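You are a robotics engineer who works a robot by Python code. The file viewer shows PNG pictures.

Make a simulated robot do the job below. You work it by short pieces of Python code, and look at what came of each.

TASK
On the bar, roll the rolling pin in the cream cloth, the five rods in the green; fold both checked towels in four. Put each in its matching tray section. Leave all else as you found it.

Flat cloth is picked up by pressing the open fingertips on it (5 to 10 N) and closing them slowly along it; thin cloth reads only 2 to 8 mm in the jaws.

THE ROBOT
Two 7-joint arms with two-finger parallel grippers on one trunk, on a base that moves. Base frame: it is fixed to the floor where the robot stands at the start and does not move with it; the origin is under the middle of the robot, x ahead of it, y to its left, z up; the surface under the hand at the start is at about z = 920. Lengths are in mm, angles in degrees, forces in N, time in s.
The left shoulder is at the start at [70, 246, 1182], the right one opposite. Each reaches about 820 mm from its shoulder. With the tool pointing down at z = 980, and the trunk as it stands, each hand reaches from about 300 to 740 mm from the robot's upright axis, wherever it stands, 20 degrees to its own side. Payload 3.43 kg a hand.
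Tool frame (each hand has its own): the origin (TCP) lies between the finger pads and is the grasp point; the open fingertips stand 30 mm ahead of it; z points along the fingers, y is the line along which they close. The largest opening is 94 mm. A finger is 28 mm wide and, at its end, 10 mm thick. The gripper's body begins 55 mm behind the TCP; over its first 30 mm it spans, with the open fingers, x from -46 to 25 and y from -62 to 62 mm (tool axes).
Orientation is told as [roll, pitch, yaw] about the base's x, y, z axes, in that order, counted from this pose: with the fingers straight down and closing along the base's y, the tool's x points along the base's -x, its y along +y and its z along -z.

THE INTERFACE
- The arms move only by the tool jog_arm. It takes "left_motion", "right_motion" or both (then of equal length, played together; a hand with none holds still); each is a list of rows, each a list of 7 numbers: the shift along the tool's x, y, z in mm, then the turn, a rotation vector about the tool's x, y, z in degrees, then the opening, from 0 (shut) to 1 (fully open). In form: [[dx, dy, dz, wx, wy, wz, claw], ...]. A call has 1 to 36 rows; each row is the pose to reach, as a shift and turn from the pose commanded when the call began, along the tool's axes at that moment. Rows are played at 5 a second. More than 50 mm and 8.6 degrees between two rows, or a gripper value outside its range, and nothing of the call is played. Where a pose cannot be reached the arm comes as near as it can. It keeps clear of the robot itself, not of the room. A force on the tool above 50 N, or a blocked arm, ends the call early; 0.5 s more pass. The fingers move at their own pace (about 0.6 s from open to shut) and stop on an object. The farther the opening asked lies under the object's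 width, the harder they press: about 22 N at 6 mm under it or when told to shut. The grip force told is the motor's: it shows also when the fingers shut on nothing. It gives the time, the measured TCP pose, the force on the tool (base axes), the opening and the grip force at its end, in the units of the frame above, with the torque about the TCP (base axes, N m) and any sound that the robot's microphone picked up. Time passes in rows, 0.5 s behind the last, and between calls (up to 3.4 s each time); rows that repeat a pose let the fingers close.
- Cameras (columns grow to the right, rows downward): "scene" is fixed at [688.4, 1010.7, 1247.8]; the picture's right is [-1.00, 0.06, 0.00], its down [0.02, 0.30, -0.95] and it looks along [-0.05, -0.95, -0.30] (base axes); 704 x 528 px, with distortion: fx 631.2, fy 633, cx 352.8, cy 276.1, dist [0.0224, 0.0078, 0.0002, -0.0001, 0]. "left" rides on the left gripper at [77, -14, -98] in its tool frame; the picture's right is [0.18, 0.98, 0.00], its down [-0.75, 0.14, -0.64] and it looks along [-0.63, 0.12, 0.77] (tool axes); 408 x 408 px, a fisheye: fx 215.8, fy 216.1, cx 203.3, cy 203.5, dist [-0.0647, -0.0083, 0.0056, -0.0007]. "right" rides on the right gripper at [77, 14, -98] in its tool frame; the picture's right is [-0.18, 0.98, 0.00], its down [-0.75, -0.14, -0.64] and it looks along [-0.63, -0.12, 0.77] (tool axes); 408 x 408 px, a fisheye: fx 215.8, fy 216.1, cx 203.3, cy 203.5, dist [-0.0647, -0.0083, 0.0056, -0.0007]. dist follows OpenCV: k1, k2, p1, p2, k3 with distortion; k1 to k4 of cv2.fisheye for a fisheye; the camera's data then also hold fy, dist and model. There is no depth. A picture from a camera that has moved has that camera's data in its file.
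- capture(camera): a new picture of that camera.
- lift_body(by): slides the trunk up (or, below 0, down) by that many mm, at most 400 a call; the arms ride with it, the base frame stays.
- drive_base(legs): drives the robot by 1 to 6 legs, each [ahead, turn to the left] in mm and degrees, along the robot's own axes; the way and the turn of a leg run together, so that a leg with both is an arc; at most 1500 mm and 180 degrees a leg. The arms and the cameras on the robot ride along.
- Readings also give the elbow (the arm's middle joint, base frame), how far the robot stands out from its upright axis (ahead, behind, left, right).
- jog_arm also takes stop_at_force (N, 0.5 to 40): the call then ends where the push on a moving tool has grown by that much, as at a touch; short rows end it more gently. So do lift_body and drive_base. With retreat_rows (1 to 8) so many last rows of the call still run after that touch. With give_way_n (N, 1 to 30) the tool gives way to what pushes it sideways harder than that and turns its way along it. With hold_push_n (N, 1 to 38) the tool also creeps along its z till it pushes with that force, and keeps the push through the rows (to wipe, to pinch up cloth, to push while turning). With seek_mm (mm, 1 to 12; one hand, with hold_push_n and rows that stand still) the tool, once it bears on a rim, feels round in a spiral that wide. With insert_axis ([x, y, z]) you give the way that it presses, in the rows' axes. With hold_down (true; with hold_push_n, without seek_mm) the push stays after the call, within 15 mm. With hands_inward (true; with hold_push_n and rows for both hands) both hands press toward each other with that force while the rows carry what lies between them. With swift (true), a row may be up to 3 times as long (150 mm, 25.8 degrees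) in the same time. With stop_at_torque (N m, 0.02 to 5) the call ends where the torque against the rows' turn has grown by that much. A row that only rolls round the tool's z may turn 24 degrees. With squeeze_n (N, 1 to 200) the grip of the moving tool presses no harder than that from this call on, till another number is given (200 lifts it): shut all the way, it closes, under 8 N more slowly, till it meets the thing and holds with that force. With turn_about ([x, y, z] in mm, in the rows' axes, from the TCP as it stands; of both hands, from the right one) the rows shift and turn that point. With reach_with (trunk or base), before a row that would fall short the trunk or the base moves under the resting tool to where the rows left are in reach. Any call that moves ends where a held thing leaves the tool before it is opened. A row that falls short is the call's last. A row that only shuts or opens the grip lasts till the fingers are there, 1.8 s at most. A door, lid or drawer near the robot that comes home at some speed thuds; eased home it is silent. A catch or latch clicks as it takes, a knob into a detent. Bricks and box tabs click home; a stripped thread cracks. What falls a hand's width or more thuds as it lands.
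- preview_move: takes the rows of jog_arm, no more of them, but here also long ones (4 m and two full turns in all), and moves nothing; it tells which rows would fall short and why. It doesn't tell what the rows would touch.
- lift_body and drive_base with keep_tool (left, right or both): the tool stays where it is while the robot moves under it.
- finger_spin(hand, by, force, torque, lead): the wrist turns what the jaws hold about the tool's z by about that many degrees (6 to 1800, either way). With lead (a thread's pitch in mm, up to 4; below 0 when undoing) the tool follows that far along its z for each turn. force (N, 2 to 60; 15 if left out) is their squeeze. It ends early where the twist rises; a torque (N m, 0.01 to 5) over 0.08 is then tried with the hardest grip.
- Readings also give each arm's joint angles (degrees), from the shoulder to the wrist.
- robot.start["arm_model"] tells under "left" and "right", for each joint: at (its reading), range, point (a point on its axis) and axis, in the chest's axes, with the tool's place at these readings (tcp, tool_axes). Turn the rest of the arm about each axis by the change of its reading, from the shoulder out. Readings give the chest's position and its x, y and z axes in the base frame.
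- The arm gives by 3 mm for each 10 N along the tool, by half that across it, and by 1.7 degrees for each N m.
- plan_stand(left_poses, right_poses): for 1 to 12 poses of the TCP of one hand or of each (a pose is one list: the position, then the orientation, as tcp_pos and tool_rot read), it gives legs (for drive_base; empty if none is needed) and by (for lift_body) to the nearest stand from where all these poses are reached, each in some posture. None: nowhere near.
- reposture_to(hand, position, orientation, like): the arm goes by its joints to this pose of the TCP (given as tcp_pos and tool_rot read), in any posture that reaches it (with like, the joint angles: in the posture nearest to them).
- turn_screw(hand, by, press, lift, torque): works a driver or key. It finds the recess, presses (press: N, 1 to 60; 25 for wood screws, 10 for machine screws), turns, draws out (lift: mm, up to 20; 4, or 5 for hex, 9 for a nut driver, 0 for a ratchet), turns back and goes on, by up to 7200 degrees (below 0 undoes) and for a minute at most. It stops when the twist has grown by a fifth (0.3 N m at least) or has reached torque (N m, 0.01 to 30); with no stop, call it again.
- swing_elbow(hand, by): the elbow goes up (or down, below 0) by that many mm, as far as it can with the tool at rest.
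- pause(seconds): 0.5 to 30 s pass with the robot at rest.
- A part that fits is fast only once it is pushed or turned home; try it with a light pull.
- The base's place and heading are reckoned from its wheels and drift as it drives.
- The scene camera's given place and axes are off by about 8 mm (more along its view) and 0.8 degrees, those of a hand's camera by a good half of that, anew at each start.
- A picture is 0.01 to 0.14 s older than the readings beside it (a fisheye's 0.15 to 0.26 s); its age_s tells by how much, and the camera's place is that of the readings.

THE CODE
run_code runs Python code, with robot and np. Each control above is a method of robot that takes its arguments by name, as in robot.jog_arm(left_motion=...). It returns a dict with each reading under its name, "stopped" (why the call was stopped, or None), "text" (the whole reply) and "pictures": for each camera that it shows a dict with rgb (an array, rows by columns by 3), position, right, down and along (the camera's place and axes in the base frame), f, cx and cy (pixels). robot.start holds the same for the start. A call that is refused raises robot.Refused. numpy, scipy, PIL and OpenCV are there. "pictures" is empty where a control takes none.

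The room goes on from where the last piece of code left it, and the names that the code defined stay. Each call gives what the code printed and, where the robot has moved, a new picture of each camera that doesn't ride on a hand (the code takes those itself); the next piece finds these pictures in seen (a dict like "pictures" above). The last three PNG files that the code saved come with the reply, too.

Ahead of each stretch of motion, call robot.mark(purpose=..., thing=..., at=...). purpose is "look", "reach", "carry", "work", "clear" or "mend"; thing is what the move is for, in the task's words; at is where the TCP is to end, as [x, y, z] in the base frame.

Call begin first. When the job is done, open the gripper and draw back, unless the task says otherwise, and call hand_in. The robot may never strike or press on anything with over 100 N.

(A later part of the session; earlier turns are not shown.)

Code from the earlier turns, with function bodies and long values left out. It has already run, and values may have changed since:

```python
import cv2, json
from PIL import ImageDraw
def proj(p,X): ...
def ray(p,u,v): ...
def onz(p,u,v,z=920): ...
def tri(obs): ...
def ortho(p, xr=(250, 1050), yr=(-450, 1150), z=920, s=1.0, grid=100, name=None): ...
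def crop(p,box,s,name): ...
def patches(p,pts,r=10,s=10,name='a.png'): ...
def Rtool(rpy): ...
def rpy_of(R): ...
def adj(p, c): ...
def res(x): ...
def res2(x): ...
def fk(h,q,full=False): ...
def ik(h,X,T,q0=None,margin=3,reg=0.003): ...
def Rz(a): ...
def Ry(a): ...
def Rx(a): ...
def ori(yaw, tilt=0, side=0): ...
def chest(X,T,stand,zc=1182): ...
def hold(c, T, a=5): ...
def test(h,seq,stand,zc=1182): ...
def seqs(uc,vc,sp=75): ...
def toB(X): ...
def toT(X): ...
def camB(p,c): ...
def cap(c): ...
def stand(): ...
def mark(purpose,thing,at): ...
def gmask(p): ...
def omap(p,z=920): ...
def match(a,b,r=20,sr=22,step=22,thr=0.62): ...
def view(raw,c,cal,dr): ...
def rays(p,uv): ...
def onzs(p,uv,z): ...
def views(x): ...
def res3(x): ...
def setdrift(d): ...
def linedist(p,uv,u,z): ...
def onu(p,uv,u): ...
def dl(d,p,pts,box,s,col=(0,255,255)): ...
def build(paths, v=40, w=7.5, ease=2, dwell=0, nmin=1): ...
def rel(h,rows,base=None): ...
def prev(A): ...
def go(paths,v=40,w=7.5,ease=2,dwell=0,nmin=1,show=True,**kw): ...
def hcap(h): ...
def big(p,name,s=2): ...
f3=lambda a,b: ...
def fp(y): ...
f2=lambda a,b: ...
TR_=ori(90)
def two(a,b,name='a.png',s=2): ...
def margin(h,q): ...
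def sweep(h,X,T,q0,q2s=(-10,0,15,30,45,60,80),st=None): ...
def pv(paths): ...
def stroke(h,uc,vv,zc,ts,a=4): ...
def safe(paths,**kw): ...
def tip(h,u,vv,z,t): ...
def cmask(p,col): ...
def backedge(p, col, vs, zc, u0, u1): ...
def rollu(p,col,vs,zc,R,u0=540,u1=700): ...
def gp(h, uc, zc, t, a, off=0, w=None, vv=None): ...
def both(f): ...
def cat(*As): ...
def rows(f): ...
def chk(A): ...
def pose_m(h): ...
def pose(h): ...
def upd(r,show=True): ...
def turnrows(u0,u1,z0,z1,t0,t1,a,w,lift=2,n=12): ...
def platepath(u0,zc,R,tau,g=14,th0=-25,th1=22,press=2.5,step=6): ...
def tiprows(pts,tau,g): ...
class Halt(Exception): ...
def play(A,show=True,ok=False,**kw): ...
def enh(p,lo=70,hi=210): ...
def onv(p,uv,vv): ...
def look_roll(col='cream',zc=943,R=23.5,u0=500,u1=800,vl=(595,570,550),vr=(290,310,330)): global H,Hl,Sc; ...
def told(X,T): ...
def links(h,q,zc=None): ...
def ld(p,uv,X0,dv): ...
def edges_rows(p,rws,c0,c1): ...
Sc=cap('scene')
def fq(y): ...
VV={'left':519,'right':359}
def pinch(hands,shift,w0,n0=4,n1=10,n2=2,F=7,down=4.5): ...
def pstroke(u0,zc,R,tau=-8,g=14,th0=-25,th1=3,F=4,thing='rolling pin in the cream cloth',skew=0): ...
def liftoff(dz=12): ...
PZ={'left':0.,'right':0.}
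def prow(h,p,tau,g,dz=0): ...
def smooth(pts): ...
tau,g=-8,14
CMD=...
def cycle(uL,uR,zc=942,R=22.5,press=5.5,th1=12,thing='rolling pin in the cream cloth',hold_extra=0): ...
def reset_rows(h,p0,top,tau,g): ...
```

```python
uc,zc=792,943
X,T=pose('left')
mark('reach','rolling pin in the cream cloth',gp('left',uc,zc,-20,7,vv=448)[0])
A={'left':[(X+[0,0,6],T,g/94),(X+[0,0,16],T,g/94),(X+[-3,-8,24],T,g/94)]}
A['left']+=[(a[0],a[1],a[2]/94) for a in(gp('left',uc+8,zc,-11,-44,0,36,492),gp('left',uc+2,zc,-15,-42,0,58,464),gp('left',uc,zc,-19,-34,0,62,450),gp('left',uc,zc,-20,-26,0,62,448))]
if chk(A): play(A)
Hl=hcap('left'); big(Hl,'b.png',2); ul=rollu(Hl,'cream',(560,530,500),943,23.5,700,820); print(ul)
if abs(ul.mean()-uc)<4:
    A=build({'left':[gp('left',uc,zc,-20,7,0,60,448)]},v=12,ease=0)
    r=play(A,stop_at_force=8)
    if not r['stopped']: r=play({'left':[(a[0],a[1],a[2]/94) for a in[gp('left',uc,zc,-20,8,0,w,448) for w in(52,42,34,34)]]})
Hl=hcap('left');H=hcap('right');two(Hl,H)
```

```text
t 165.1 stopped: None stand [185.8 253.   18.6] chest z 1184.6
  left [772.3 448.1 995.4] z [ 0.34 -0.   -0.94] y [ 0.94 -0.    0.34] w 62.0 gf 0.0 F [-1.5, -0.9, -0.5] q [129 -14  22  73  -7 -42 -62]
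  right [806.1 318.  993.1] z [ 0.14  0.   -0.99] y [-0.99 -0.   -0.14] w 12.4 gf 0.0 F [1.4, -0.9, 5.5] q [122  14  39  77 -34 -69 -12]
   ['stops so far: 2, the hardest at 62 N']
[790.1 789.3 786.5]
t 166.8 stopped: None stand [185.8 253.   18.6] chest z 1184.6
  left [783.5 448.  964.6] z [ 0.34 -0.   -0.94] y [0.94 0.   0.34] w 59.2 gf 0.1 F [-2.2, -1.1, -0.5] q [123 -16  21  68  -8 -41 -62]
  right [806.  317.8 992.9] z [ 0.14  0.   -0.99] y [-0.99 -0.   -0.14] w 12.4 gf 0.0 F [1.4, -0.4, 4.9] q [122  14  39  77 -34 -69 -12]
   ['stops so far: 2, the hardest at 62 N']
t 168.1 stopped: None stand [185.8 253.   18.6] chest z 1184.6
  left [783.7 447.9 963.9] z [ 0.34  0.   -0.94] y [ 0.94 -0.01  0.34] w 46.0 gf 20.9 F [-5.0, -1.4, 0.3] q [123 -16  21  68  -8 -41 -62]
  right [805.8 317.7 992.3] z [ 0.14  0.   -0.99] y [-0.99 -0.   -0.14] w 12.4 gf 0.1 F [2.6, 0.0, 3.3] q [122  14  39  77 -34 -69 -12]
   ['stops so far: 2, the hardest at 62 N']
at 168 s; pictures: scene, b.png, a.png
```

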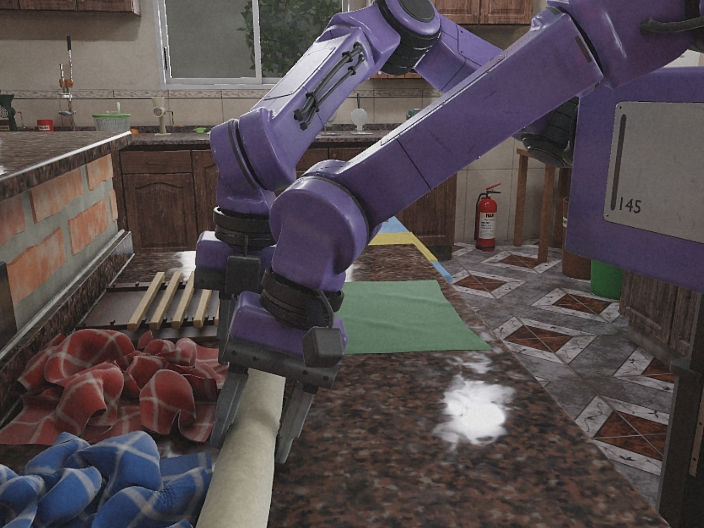

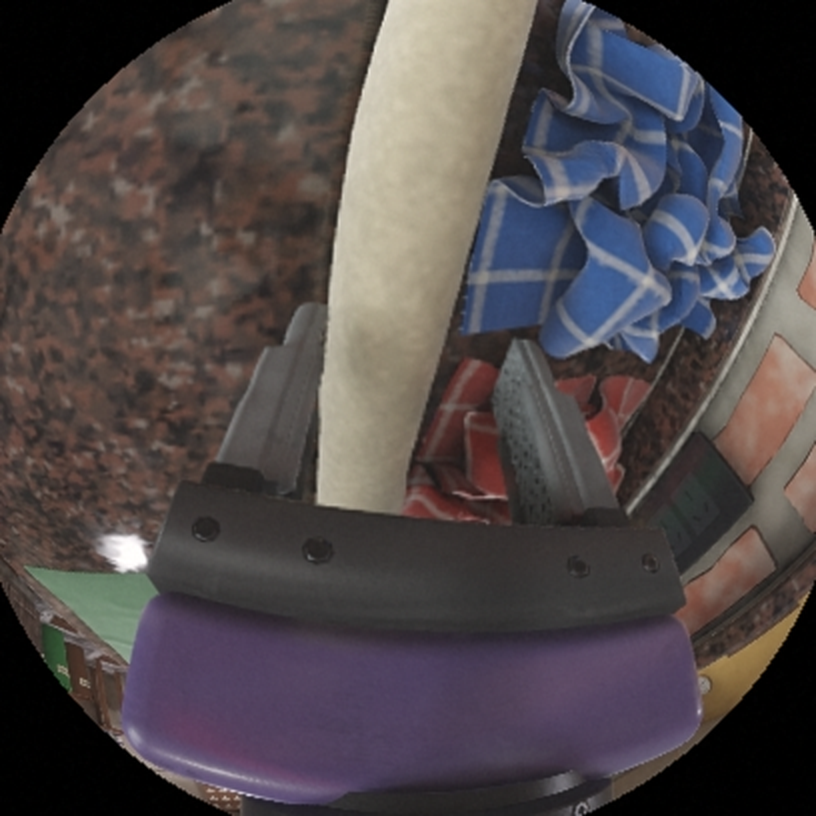

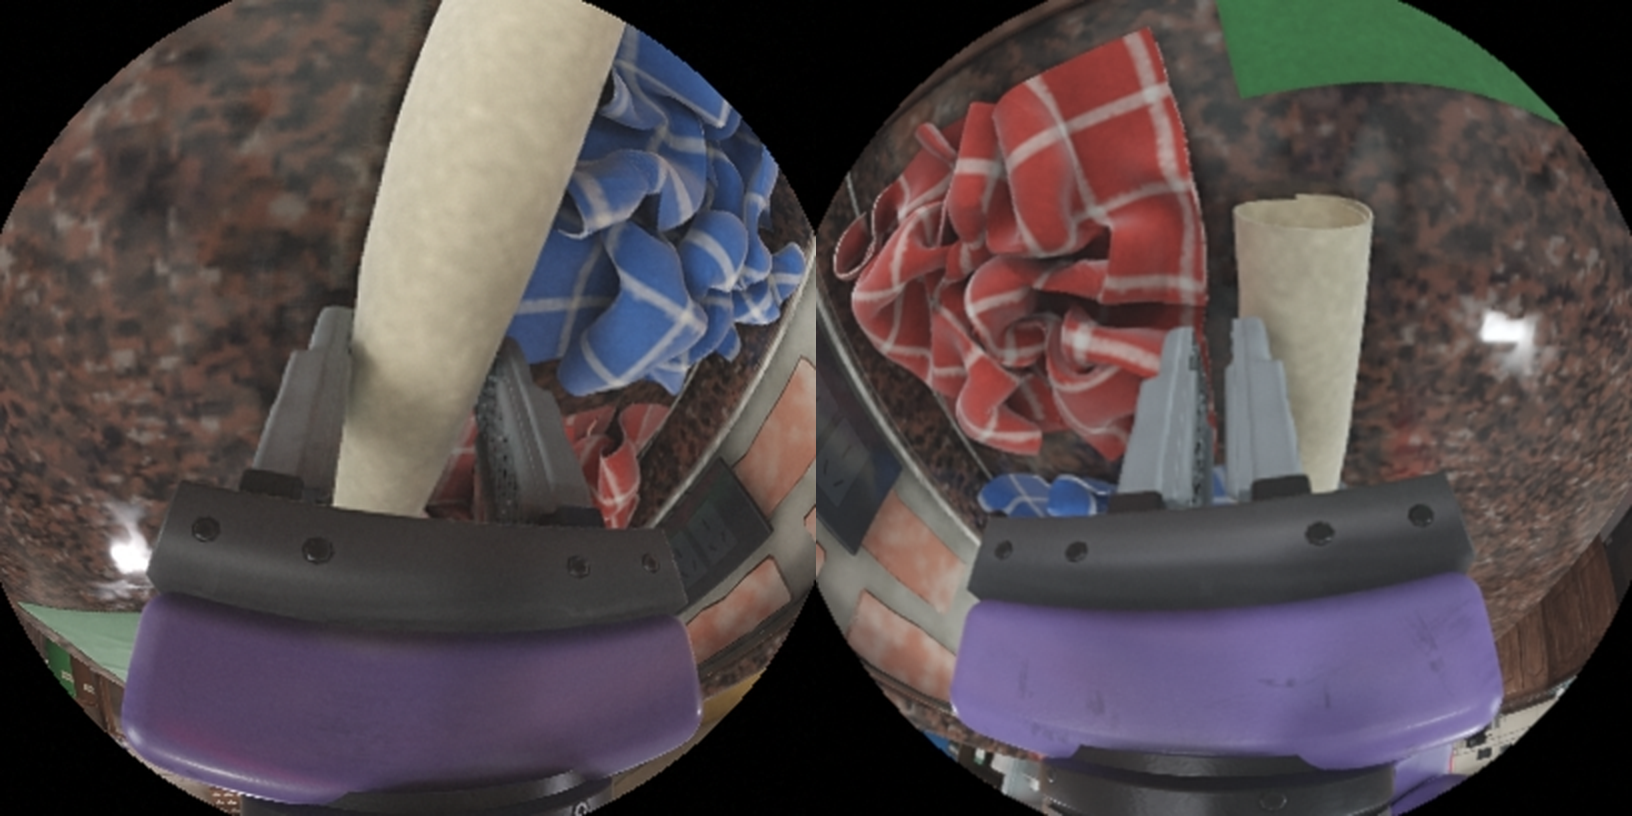

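```python
X,T=pose('right'); RODV=29.5; RODU=[839.5+28*k for k in range(5)]
mark('reach','first rod',(RODU[0],RODV,970))
A=build({'right':[(X+[0,0,14],T,g),(X+[3,-40,50],ori(90,-6),16),((830,110,1035),TR_,20),((RODU[0],RODV,1000),TR_,20)]},v=[12,30,45,40],ease=1)
if chk(A): play(A)
Tpk=Rz(90)@ori(-90,18); PARK=np.array([655,822,943.5]); Xpk=hold(PARK,Tpk,8)
mark('carry','rolling pin in the cream cloth',Xpk)
X,T=pose('left')
A=build({'left':[(X+[-6,0,14],T,34),(X+[-70,20,42],ori(-90,-12),34),((650,620,1008),Rz(40)@ori(-90,0),34),(Xpk+[0,-25,36],Rz(84)@ori(-90,15),34),(Xpk+[0,0,12],Tpk,34)]},v=[12,30,35,35,15],ease=2)
if chk(A): play(A)
Hl=hcap('left');H=hcap('right');two(Hl,H)
```

```text
t 170.9 stopped: None stand [185.8 253.   18.6] chest z 1184.8
  left [785.2 448.3 964. ] z [ 0.34  0.   -0.94] y [ 0.94 -0.    0.34] w 44.4 gf 21.6 F [-2.0, -1.3, -0.6] q [123 -16  21  68  -8 -41 -62]
  right [ 840.4   29.6 1000.5] z [ 0.  0. -1.] y [-1. -0.  0.] w 18.4 gf 0.0 F [-0.3, 0.3, 0.5] q [132  51  28  82 -36 -82 -37]
   ['stops so far: 2, the hardest at 62 N']
t 175.2 stopped: None stand [185.8 253.   18.6] chest z 1184.8
  left [655.4 829.2 976.8] z [ 0.   -0.31 -0.95] y [ 0.    0.95 -0.31] w 44.2 gf 20.7 F [0.7, -0.7, -2.6] q [108  22   4  37  33 -98  -9]
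  right [ 840.7   30.4 1000.5] z [ 0.  0. -1.] y [-1. -0.  0.] w 18.4 gf 0.1 F [-0.1, 0.0, -0.3] q [132  50  28  82 -36 -82 -36]
   ['stops so far: 2, the hardest at 62 N']
at 175 s; pictures: scene, a.png
```

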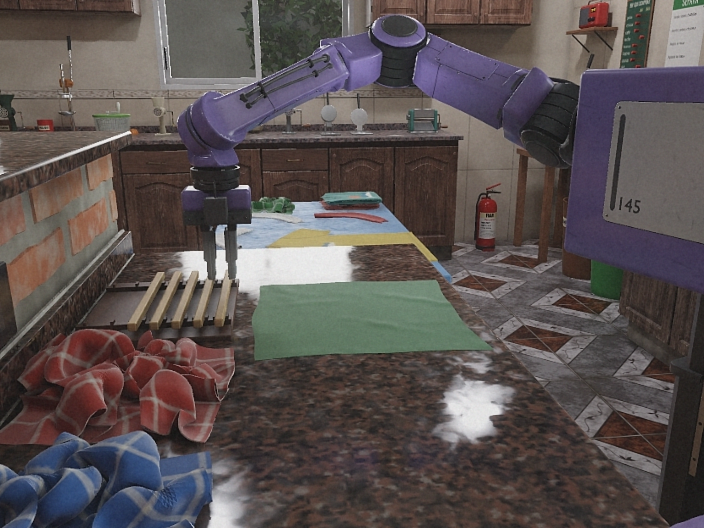

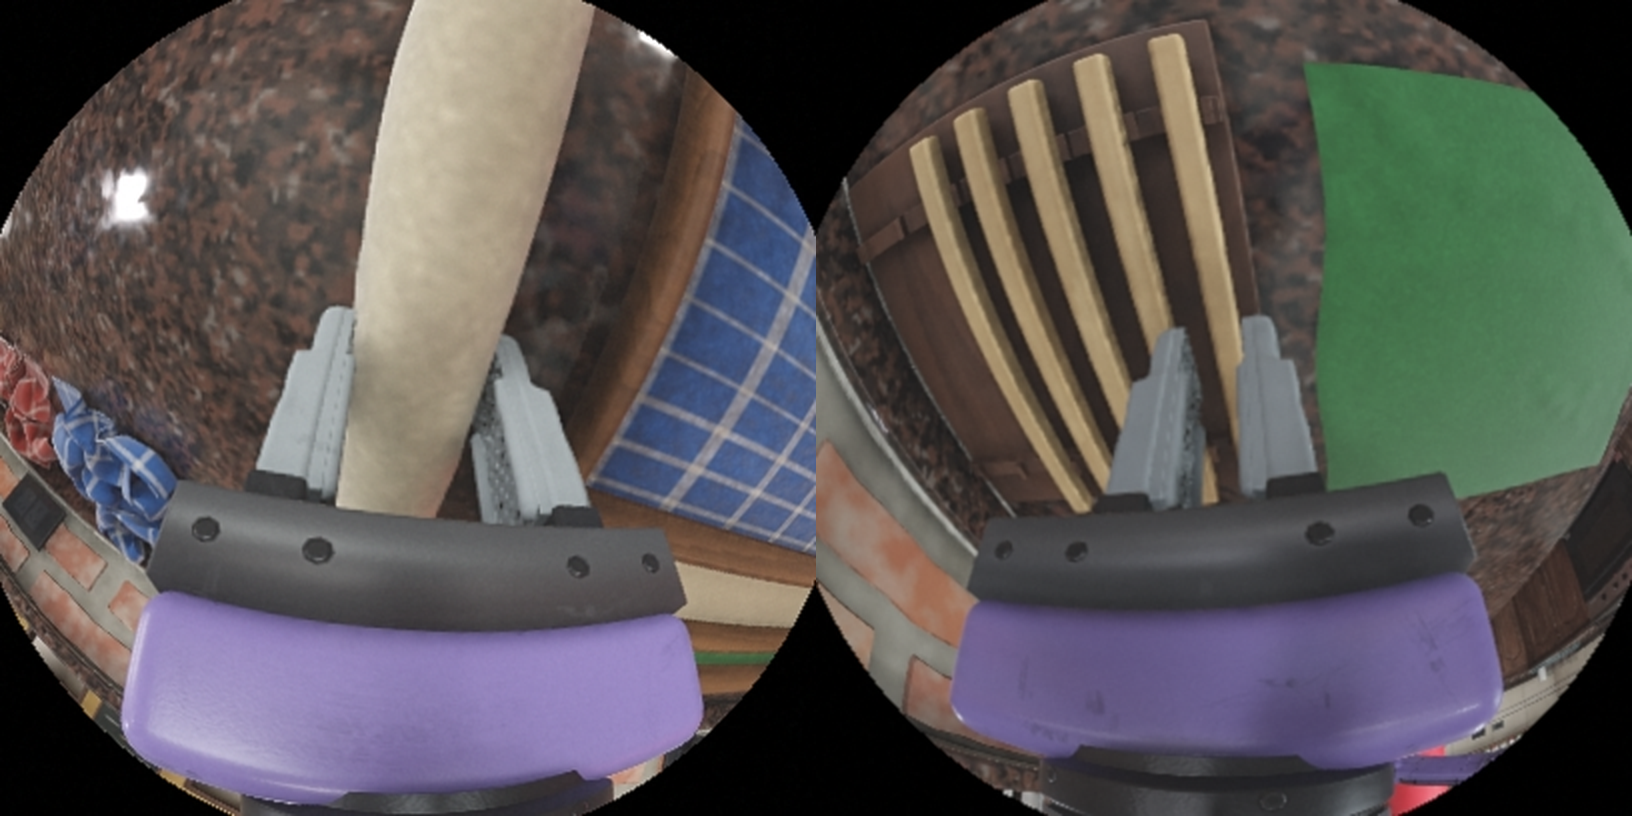

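```python
r=safe({'left':[(Xpk+[0,0,-4],Tpk,34)]},v=3,ease=0,stop_at_force=3)
X,T=pose('left')
r=play({'left':[(X+[0,0,-1],T,34/94),(X+[0,0,-1],T,34/94),(X+[0,0,-1],T,49/94),(X+[0,0,-1],T,49/94),(X+[0,0,-1],T,54/94)]})
Ha=hcap('left'); big(Ha,'a.png',2)
```

```text
t 177.3 stopped: stopped in row 6 (left hand): the force on the tool changed by as much as was asked; the commanded pose now lies on the row's line, as far along as the tool got stand [185.8 253.   18.6] chest z 1184.7
  left [655.1 828.5 963.2] z [-0.   -0.31 -0.95] y [-0.01  0.95 -0.31] w 44.2 gf 21.7 F [0.8, 0.0, -1.8] q [106  22   4  35  34 -97  -9]
  right [ 840.6   30.3 1000.4] z [ 0.  0. -1.] y [-1. -0.  0.] w 18.4 gf 0.2 F [-0.2, 0.2, -0.3] q [132  50  28  82 -36 -82 -36]
   ['stops so far: 2, the hardest at 62 N']
t 183.4 stopped: None stand [185.8 253.   18.6] chest z 1184.8
  left [654.4 828.8 962.9] z [-0.   -0.31 -0.95] y [-0.01  0.95 -0.31] w 54.2 gf 0.0 F [1.0, 0.2, 0.6] q [106  22   4  35  34 -97  -9]
  right [ 840.4   30.  1000.6] z [ 0.  0. -1.] y [-1. -0.  0.] w 18.4 gf 0.1 F [0.0, 0.1, -0.3] q [132  50  28  82 -36 -82 -36]
   ['stops so far: 2, the hardest at 62 N']
at 183 s; pictures: scene, a.png
```

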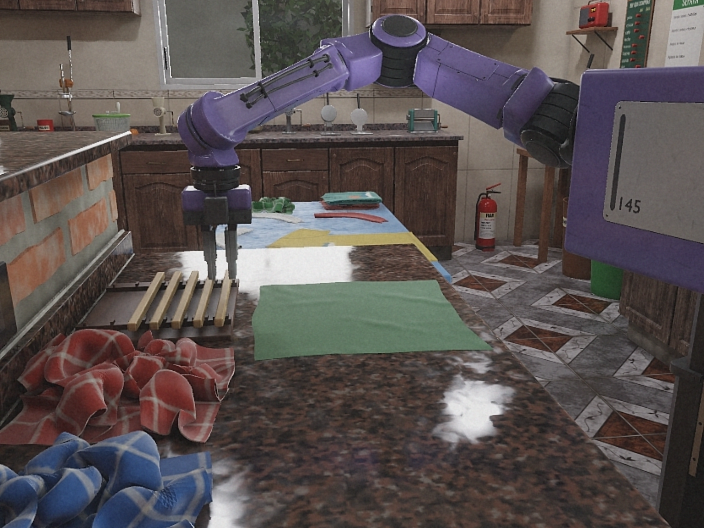

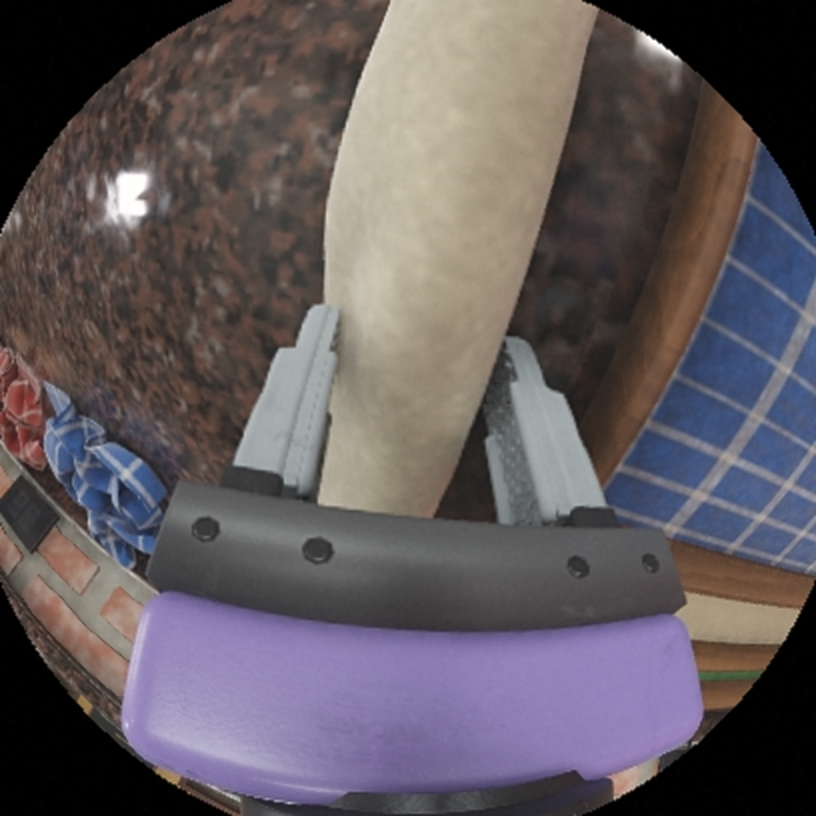

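```python
Hb=hcap('left'); two(Ha,Hb)
```

```text
at 183 s; pictures: a.png
```

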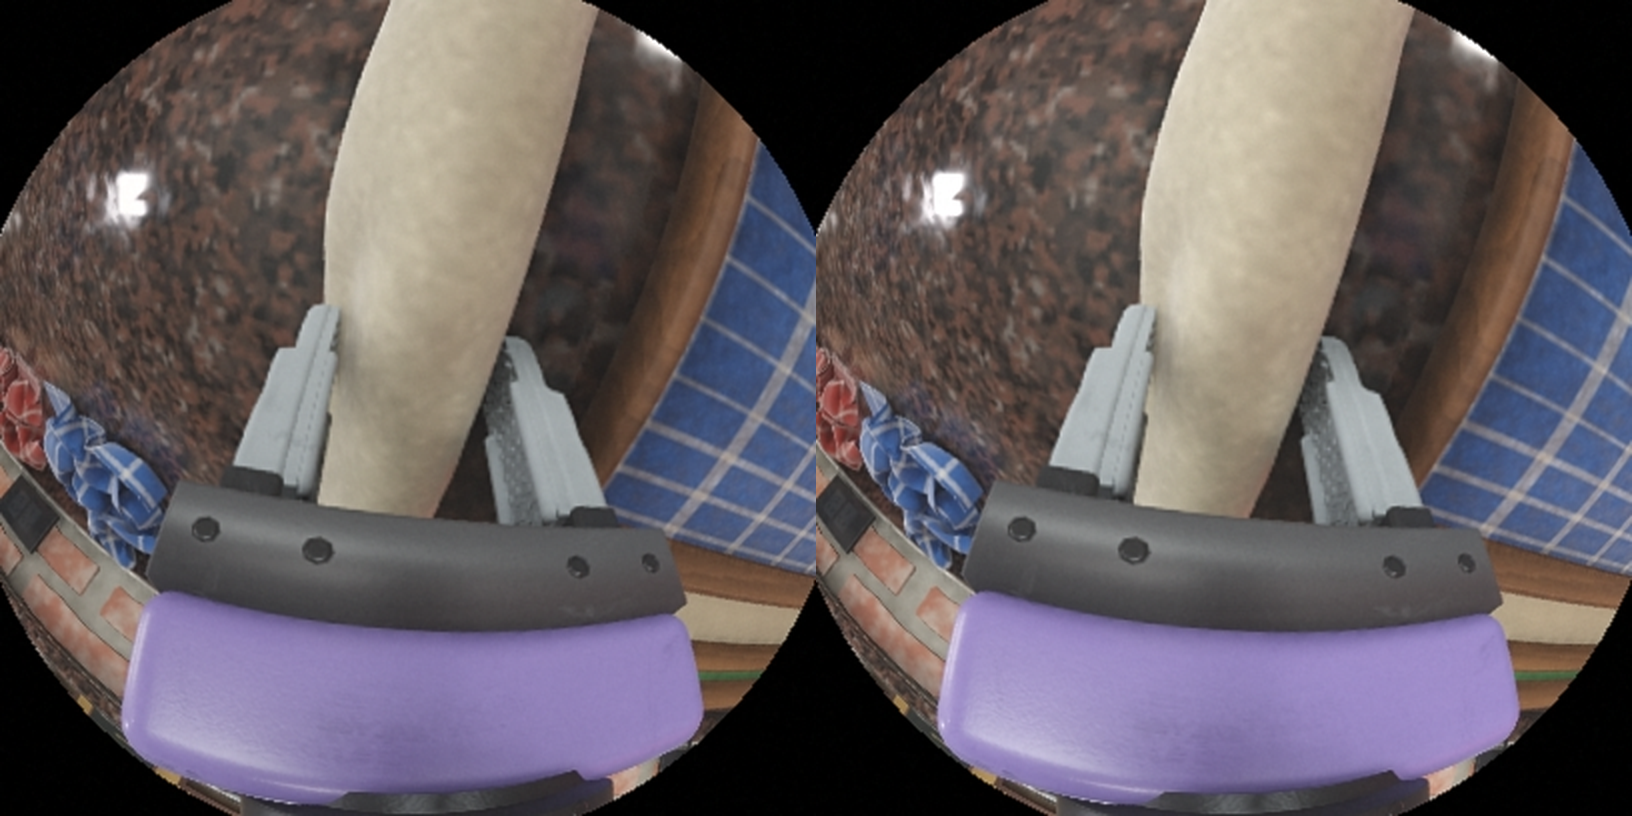

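```python
X,T=pose('left')
mark('clear','rolling pin in the cream cloth',(610,780,1080))
A={'left':[(X,T,64/94),(X-T[:,2]*4,T,66/94),(X-T[:,2]*14,T,66/94),(X-T[:,2]*32,T,66/94),(X-T[:,2]*55,T,66/94)]}
A['left']+=[(X-T[:,2]*55+np.array(d),Rx(a)@T,66/94) for d,a in(((-8,-12,25),4),((-24,-36,48),10),((-40,-60,62),16),((-45,-68,65),18))]
if chk(A): play(A)
Hl=hcap('left');H=hcap('right')
im=big(H,'b.png',3); d=ImageDraw.Draw(im)
for u in RODU: dl(d,H,[(u-5.5,y,947) for y in np.linspace(-90,149,20)]+[(u+5.5,y,947) for y in np.linspace(149,-90,20)]+[(u-5.5,-90,947)],np.array((0,0)),3,(0,0,255))
im.save('b.png'); big(Hl,'a.png',2)
ortho(H,xr=(460,840),yr=(-110,270),z=921,s=2.5,grid=20,name='c.png')
```

```text
t 186.0 stopped: None stand [185.8 253.   18.6] chest z 1184.7
  left [ 610.6  777.7 1079.8] z [ 0.  0. -1.] y [-0.  1.  0.] w 64.2 gf 0.0 F [0.7, -0.9, 0.2] q [143  11  -7  79  16 -74  -8]
  right [ 840.7   30.3 1000.3] z [ 0.  0. -1.] y [-1. -0.  0.] w 18.4 gf 0.0 F [0.0, -0.4, -0.1] q [132  50  28  82 -36 -82 -36]
   ['stops so far: 2, the hardest at 62 N']
at 186 s; pictures: scene, b.png, a.png, c.png
```

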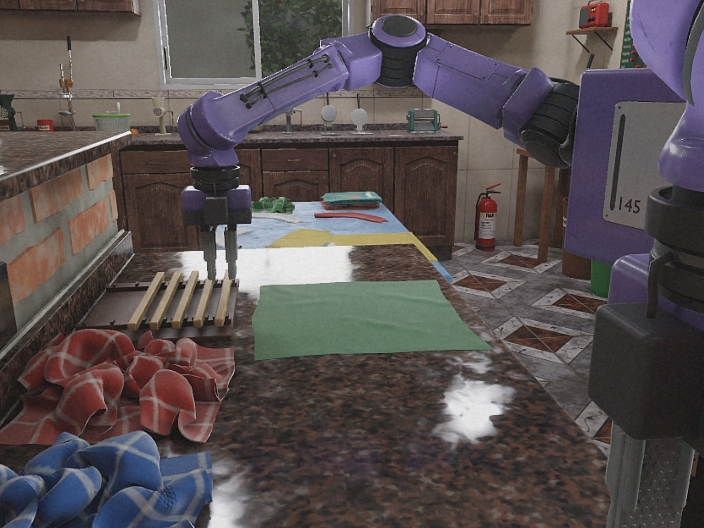

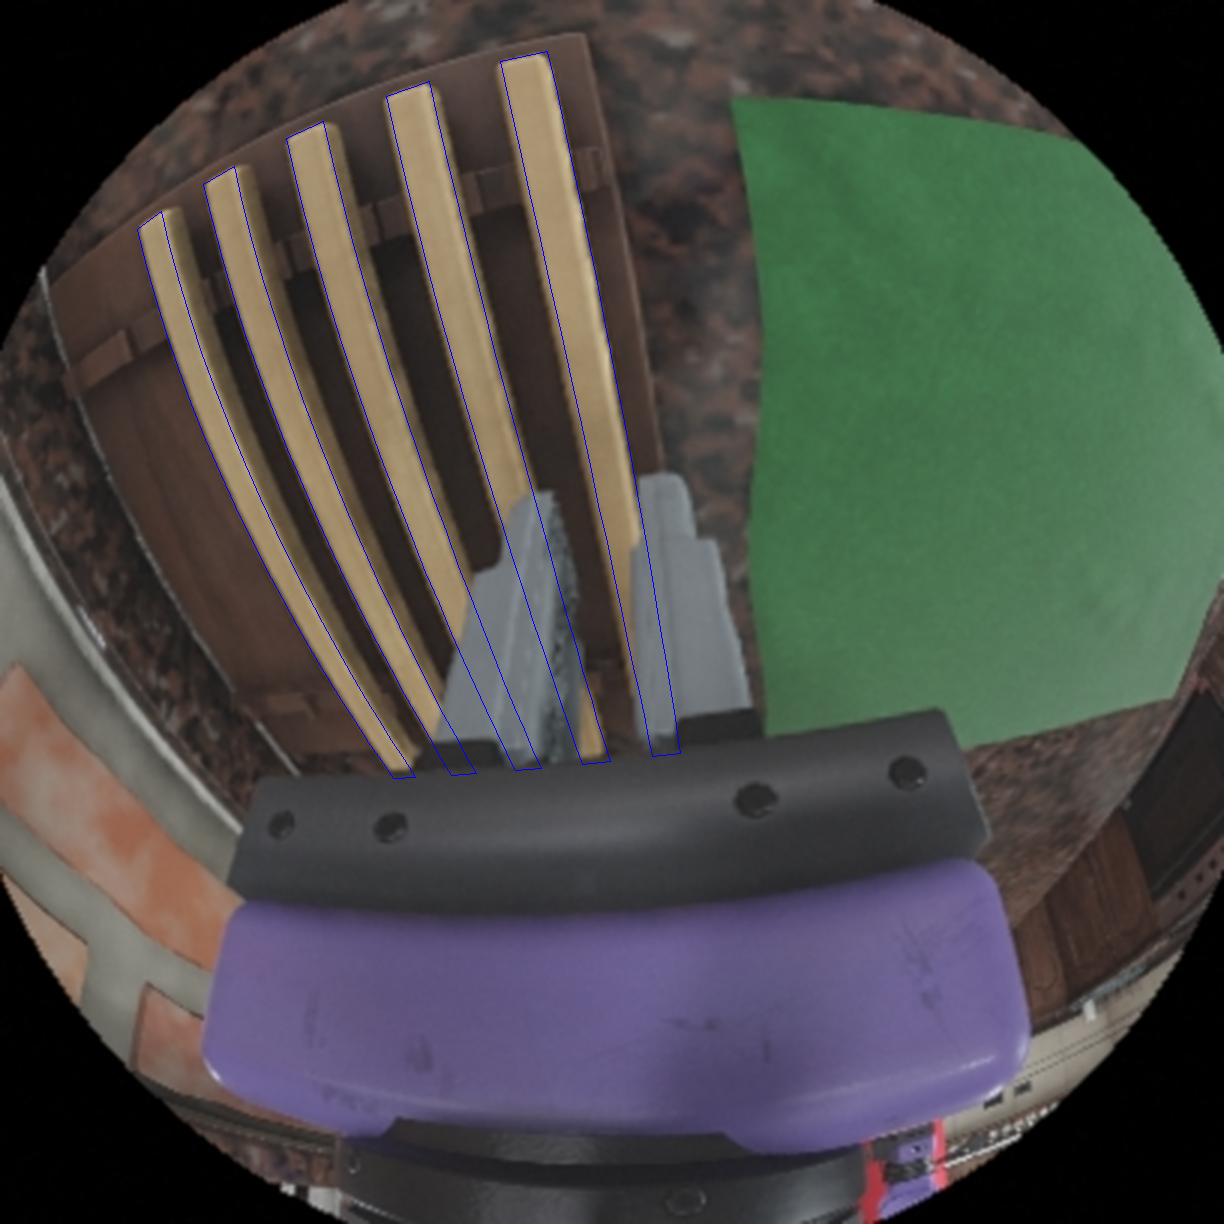

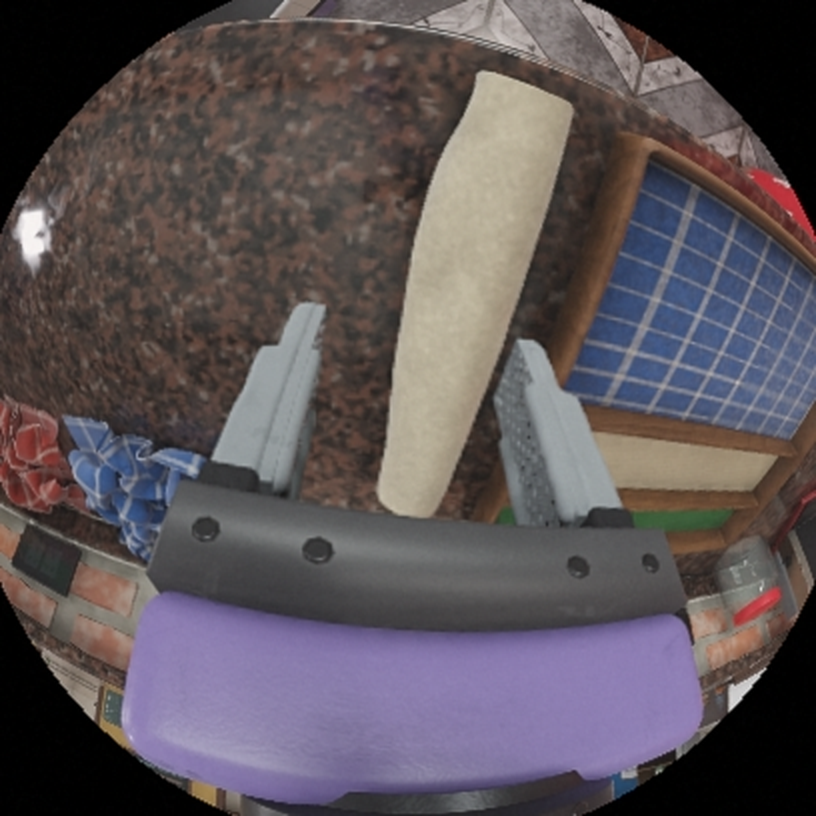

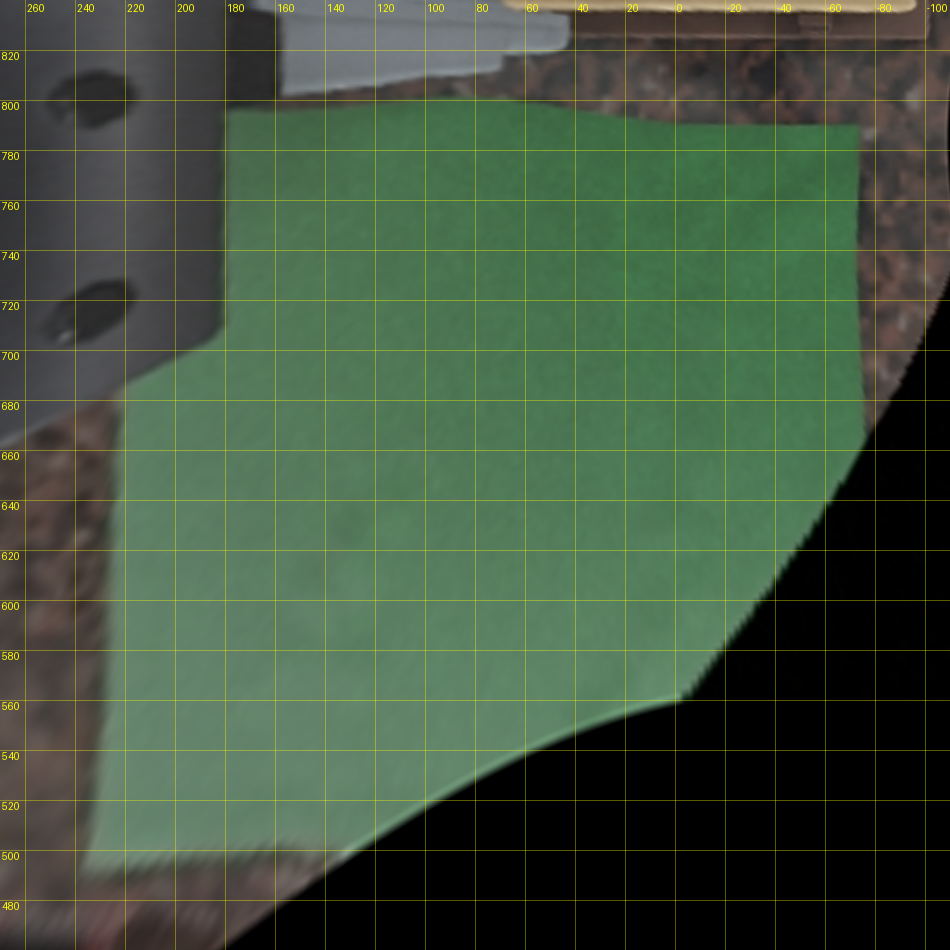

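```python
RODV=27; GV=76; ZG=970.5
def take_rod(k,tilt=0):
    T=ori(90,tilt); Xg=np.array([RODU[k],RODV,ZG-30])-30*T[:,2]
    mark('reach','rod %d'%(k+1),Xg); X,_=pose('right')
    wp=[(Xg+[0,0,14],T,19),(Xg,T,19)]; vv=[30,8]
    if abs(X[0]-Xg[0])>20: wp=[(X+[2,0,12],None,19),((X+Xg)/2*[1,1,0]+[0,0,1000],T,19)]+wp; vv=[12,40]+vv
    A=build({'right':wp},v=vv,ease=1,dwell=1)
    A['right']+=[(Xg,T,0.0)]*2
    if not chk(A): raise Halt('reach')
    r=play(A,show=False); print('rod',k+1,'width',r['right_grip_width'],r['right_finger_force'],r['right_ft_force'],pose_m('right')[0])
    if not 8<r['right_grip_width']<14: raise Halt('no rod')
    return Xg,T
def carry_rod(k,Xg,T,u,z):
    Xp=np.array([u,GV,z]); mark('carry','rod %d'%(k+1),Xp)
    A=build({'right':[(Xg+[0,0,14],T,0),(Xg+[-40,8,28],T,0),(Xp+[18,-5,22],TR_,0),(Xp+[0,0,6],TR_,0),(Xp,TR_,0)]},v=[14,30,42,20,6],ease=1)
    if not chk(A): raise Halt('reach')
    r=play(A,show=False); print('  at',pose_m('right')[0],r['right_ft_force'],r['right_grip_width']); return Xp
Xg,T=take_rod(0)
Xp=carry_rod(0,Xg,T,681.5,958)
H=hcap('right'); big(H,'a.png',2); crop(cap('scene'),(280,240,400,350),8,'b.png')
```

```text
['stops so far: 2, the hardest at 62 N']
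rod 1 width 11.0 21.7 [-0.3, 0.0, 0.2] [839.49  26.56 971.  ]
   ['stops so far: 2, the hardest at 62 N']
  at [680.89  75.35 957.9 ] [0.3, -0.2, 0.0] 11.0
at 190 s; pictures: scene, a.png, b.png
```

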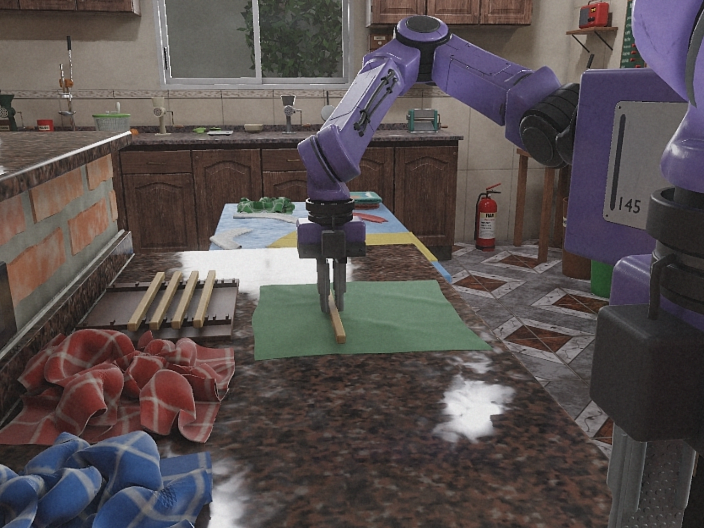

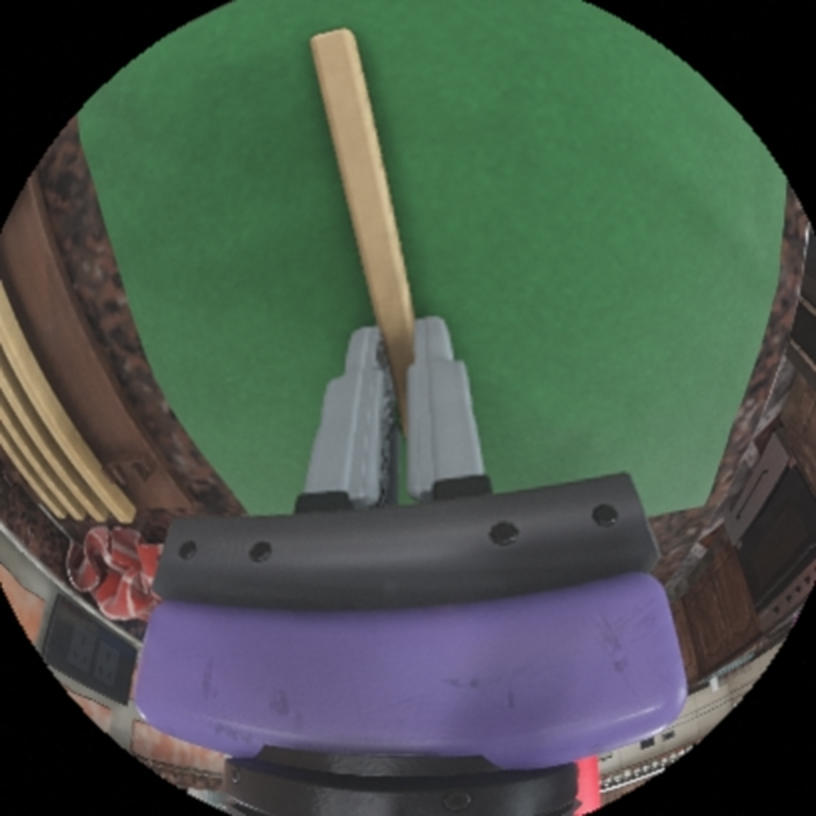

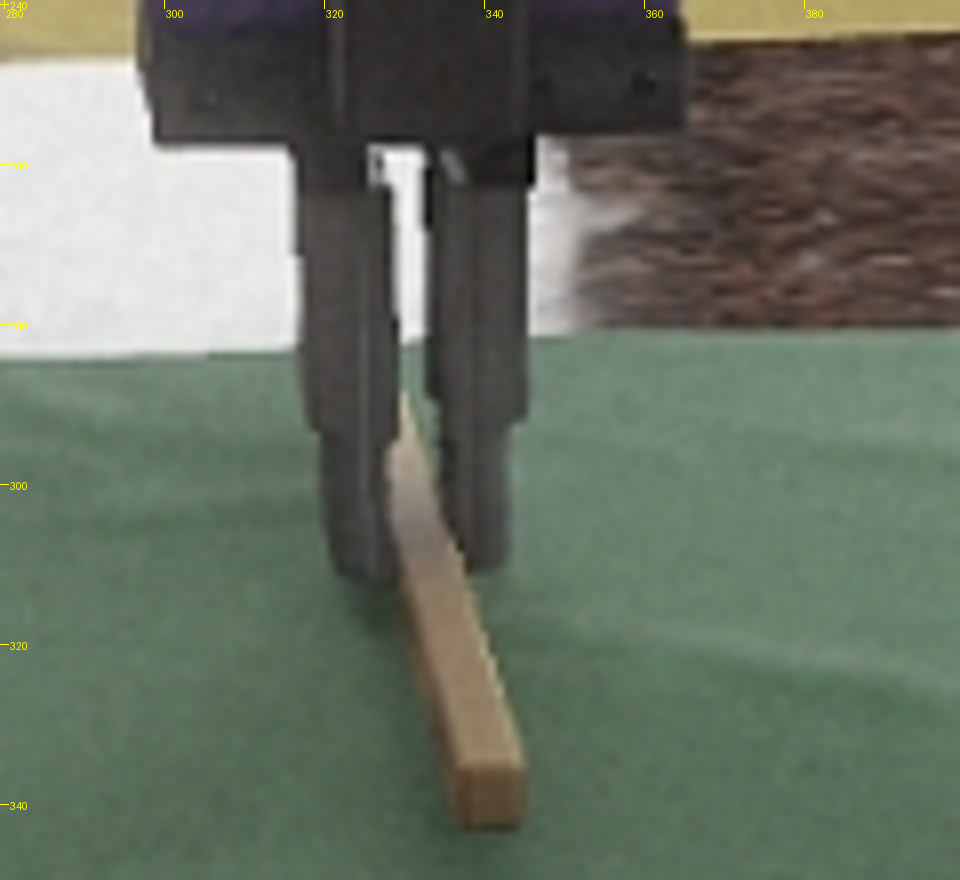

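```python
r=go({'right':[((681.5,GV,952),TR_,0)]},v=2,ease=0,stop_at_force=3)
X1,_=pose_m('right'); print(X1)
r=play({'right':[(X1,TR_,19/94)]*2},show=False)
Xg,T=take_rod(1)
```

```text
t 191.0 stopped: stopped in row 3 (right hand): the force on the tool changed by as much as was asked; the commanded pose now lies on the row's line, as far along as the tool got stand [185.8 253.   18.6] chest z 1184.8
  left [ 609.8  777.7 1079.8] z [-0. -0. -1.] y [-0.  1. -0.] w 64.2 gf 0.0 F [-0.4, -0.6, 0.3] q [143  11  -7  79  16 -74  -8]
  right [681.2  75.5 955.6] z [-0. -0. -1.] y [-1. -0.  0.] w 11.0 gf 21.7 F [-0.4, 0.4, 0.8] q [151  60  13 122 -56 -72 -12]
   ['stops so far: 2, the hardest at 62 N']
[681.2   75.52 955.6 ]
   ['stops so far: 2, the hardest at 62 N']
   ['stops so far: 2, the hardest at 62 N']
rod 2 width 11.0 22.0 [-0.3, 0.1, 1.0] [867.86  26.22 970.3 ]
at 195 s; pictures: scene
```

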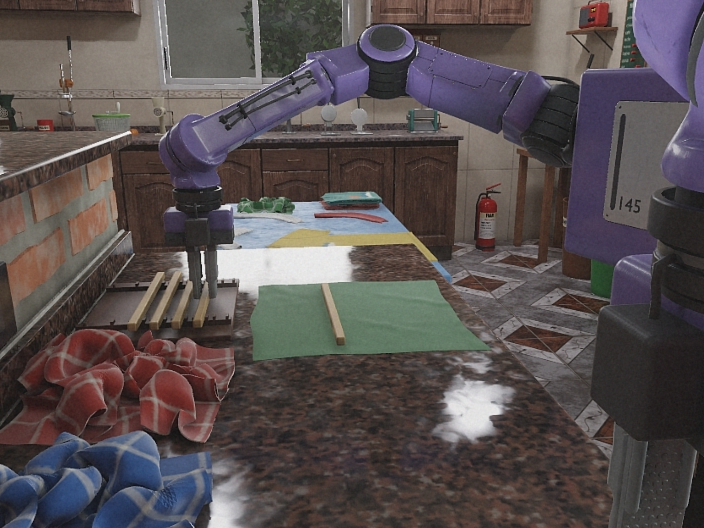

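```python
def rodscan(p,vv,z,u0,u1):
    us=np.arange(u0,u1,0.25); uv=proj(p,np.c_[us,np.full_like(us,vv),np.full_like(us,z)]).astype(np.float32)
    c=cv2.remap(p['rgb'],uv[:,0:1],uv[:,1:2],cv2.INTER_LINEAR)[:,0].astype(float); m=(c[:,0]>c[:,1]*0.97)&(c[:,0]>c[:,2]*1.2)&(c[:,0]>70)
    e=np.where(np.diff(m.astype(int))!=0)[0]; return us[e]
Sc=cap('scene'); print('scene: rod 1 near end',onz(Sc,340.8,337.5,933))
Xp=carry_rod(1,Xg,T,696.5,967)
H=hcap('right'); ortho(H,xr=(640,820),yr=(-90,130),z=933,s=5,grid=10,name='a.png'); crop(cap('scene'),(280,240,400,350),8,'b.png')
print(H['position'],[rodscan(H,vv,933,660,730) for vv in(-30,0,30)])
```

```text
scene: rod 1 near end [680.98 203.34 933.  ]
   ['stops so far: 2, the hardest at 62 N']
  at [696.03  76.35 966.1 ] [-0.3, 0.1, 0.2] 11.0
[ 681.28   -5.78 1067.06] [array([677.  , 688.75, 690.5 , 704.25]), array([677.  , 688.5 , 690.25, 704.25]), array([677.  , 688.25, 690.5 , 704.5 ])]
at 197 s; pictures: scene, a.png, b.png
```

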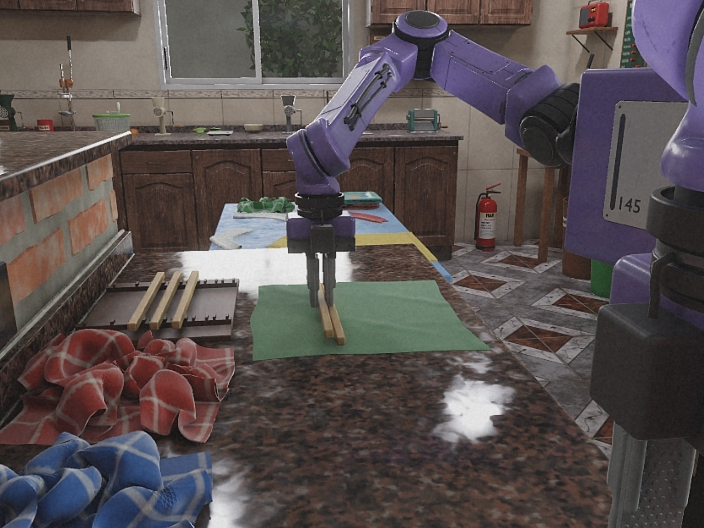

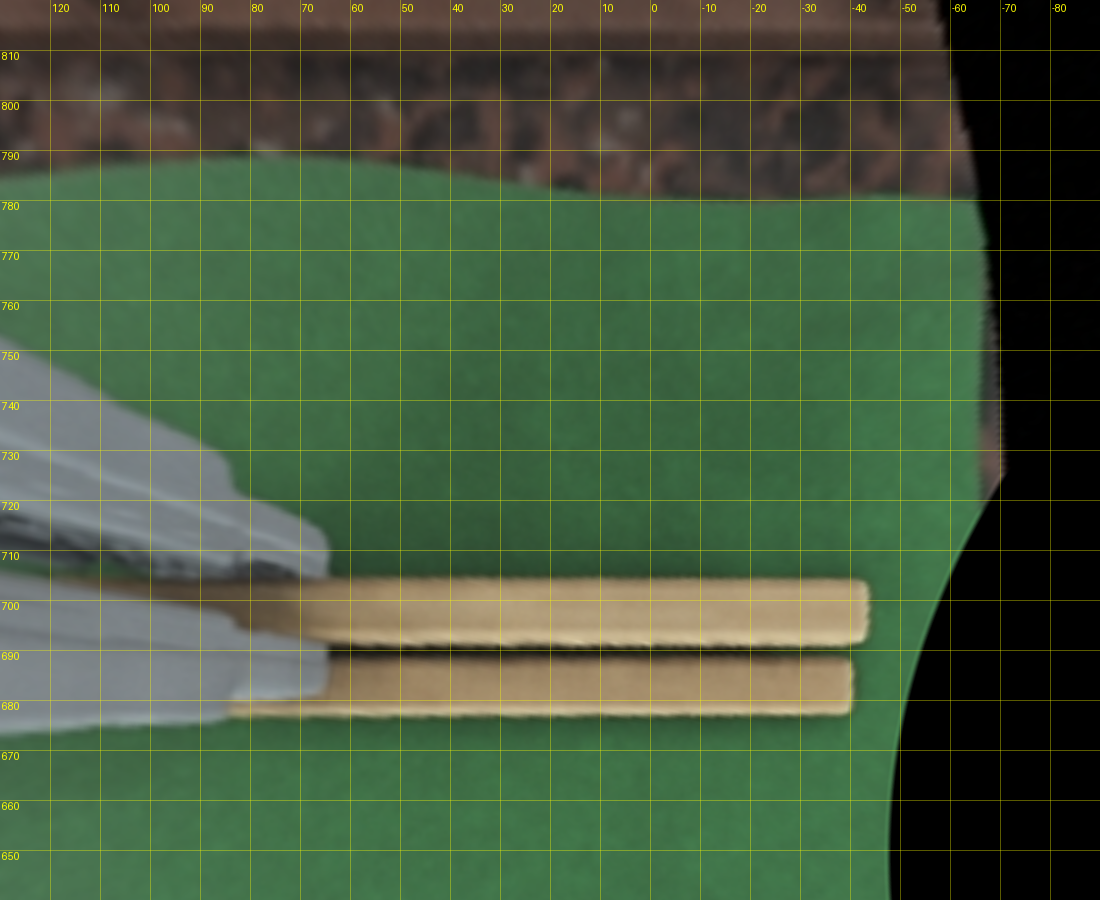

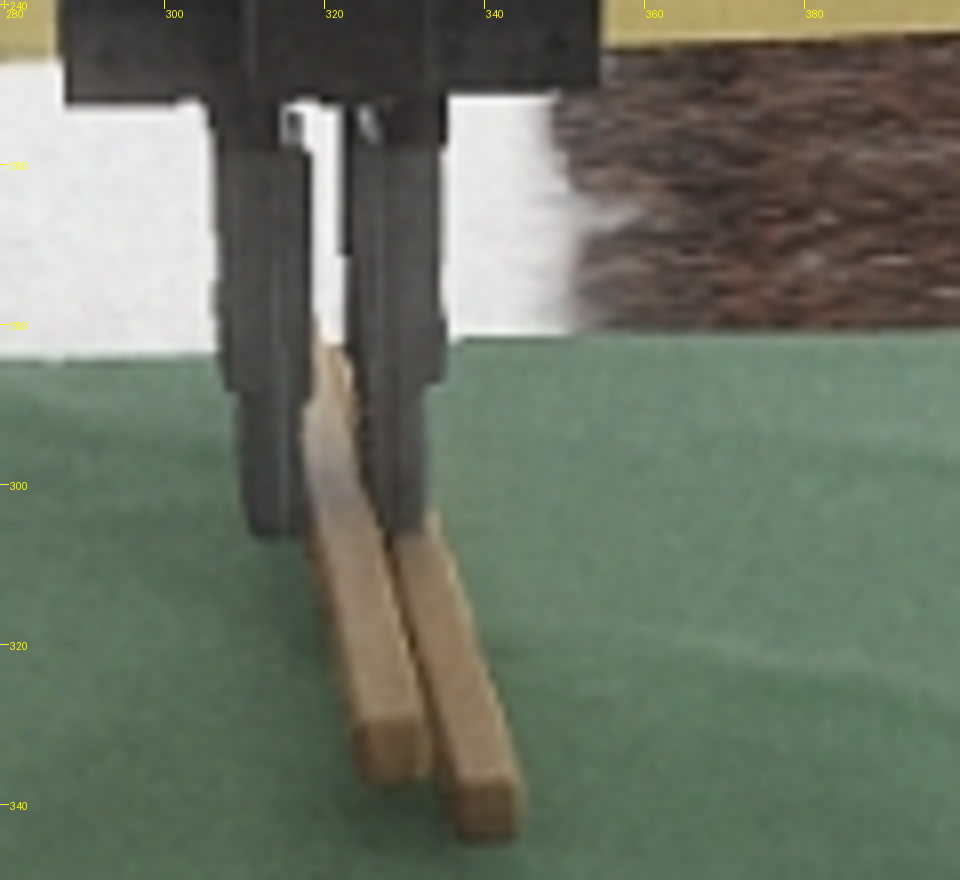

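```python
def take_rod(k,tilt=0):
    T=ori(90,tilt); Xg=np.array([RODU[k],RODV,ZG-30])-30*T[:,2]
    mark('reach','rod %d'%(k+1),Xg); X,_=pose('right')
    A=build({'right':[(X+[0,0,14],None,19),((X+Xg)/2*[1,1,0]+[0,0,1002],T,19),(Xg-T[:,2]*14,T,19),(Xg,T,19)]},v=[12,40,30,8],ease=1,dwell=1)
    A['right']+=[(Xg,T,0.0)]*2
    if not chk(A): raise Halt('reach')
    r=play(A,show=False); print('rod',k+1,'width',r['right_grip_width'],r['right_finger_force'],r['right_ft_force'],pose_m('right')[0])
    if not 8<r['right_grip_width']<14: raise Halt('no rod')
    return Xg,T
def let(X): play({'right':[(np.array(X,float),TR_,0.0),(np.array(X,float),TR_,19/94),(np.array(X,float),TR_,19/94)]},show=False)
let((696,GV,964.8))
Xg,T=take_rod(2)
Xp=carry_rod(2,Xg,T,709.8,966)
H=hcap('right'); ortho(H,xr=(640,760),yr=(-90,130),z=933,s=5,grid=10,name='a.png'); crop(cap('scene'),(280,240,400,350),8,'b.png')
print([rodscan(H,vv,933,660,740) for vv in(-30,0,30)])
```

```text
['stops so far: 2, the hardest at 62 N']
   ['stops so far: 2, the hardest at 62 N']
rod 3 width 11.0 21.9 [-0.2, -0.9, 1.3] [895.95  27.22 970.  ]
   ['stops so far: 2, the hardest at 62 N']
  at [709.48  76.4  965.7 ] [0.1, 0.0, 0.4] 11.0
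[array([676.75, 688.75, 690.25, 702.25, 703.5 , 717.25]), array([676.75, 688.5 , 690.25, 702.  , 703.5 , 717.5 ]), array([676.75, 688.5 , 690.25, 702.  , 703.75, 717.75])]
at 203 s; pictures: scene, a.png, b.png
```

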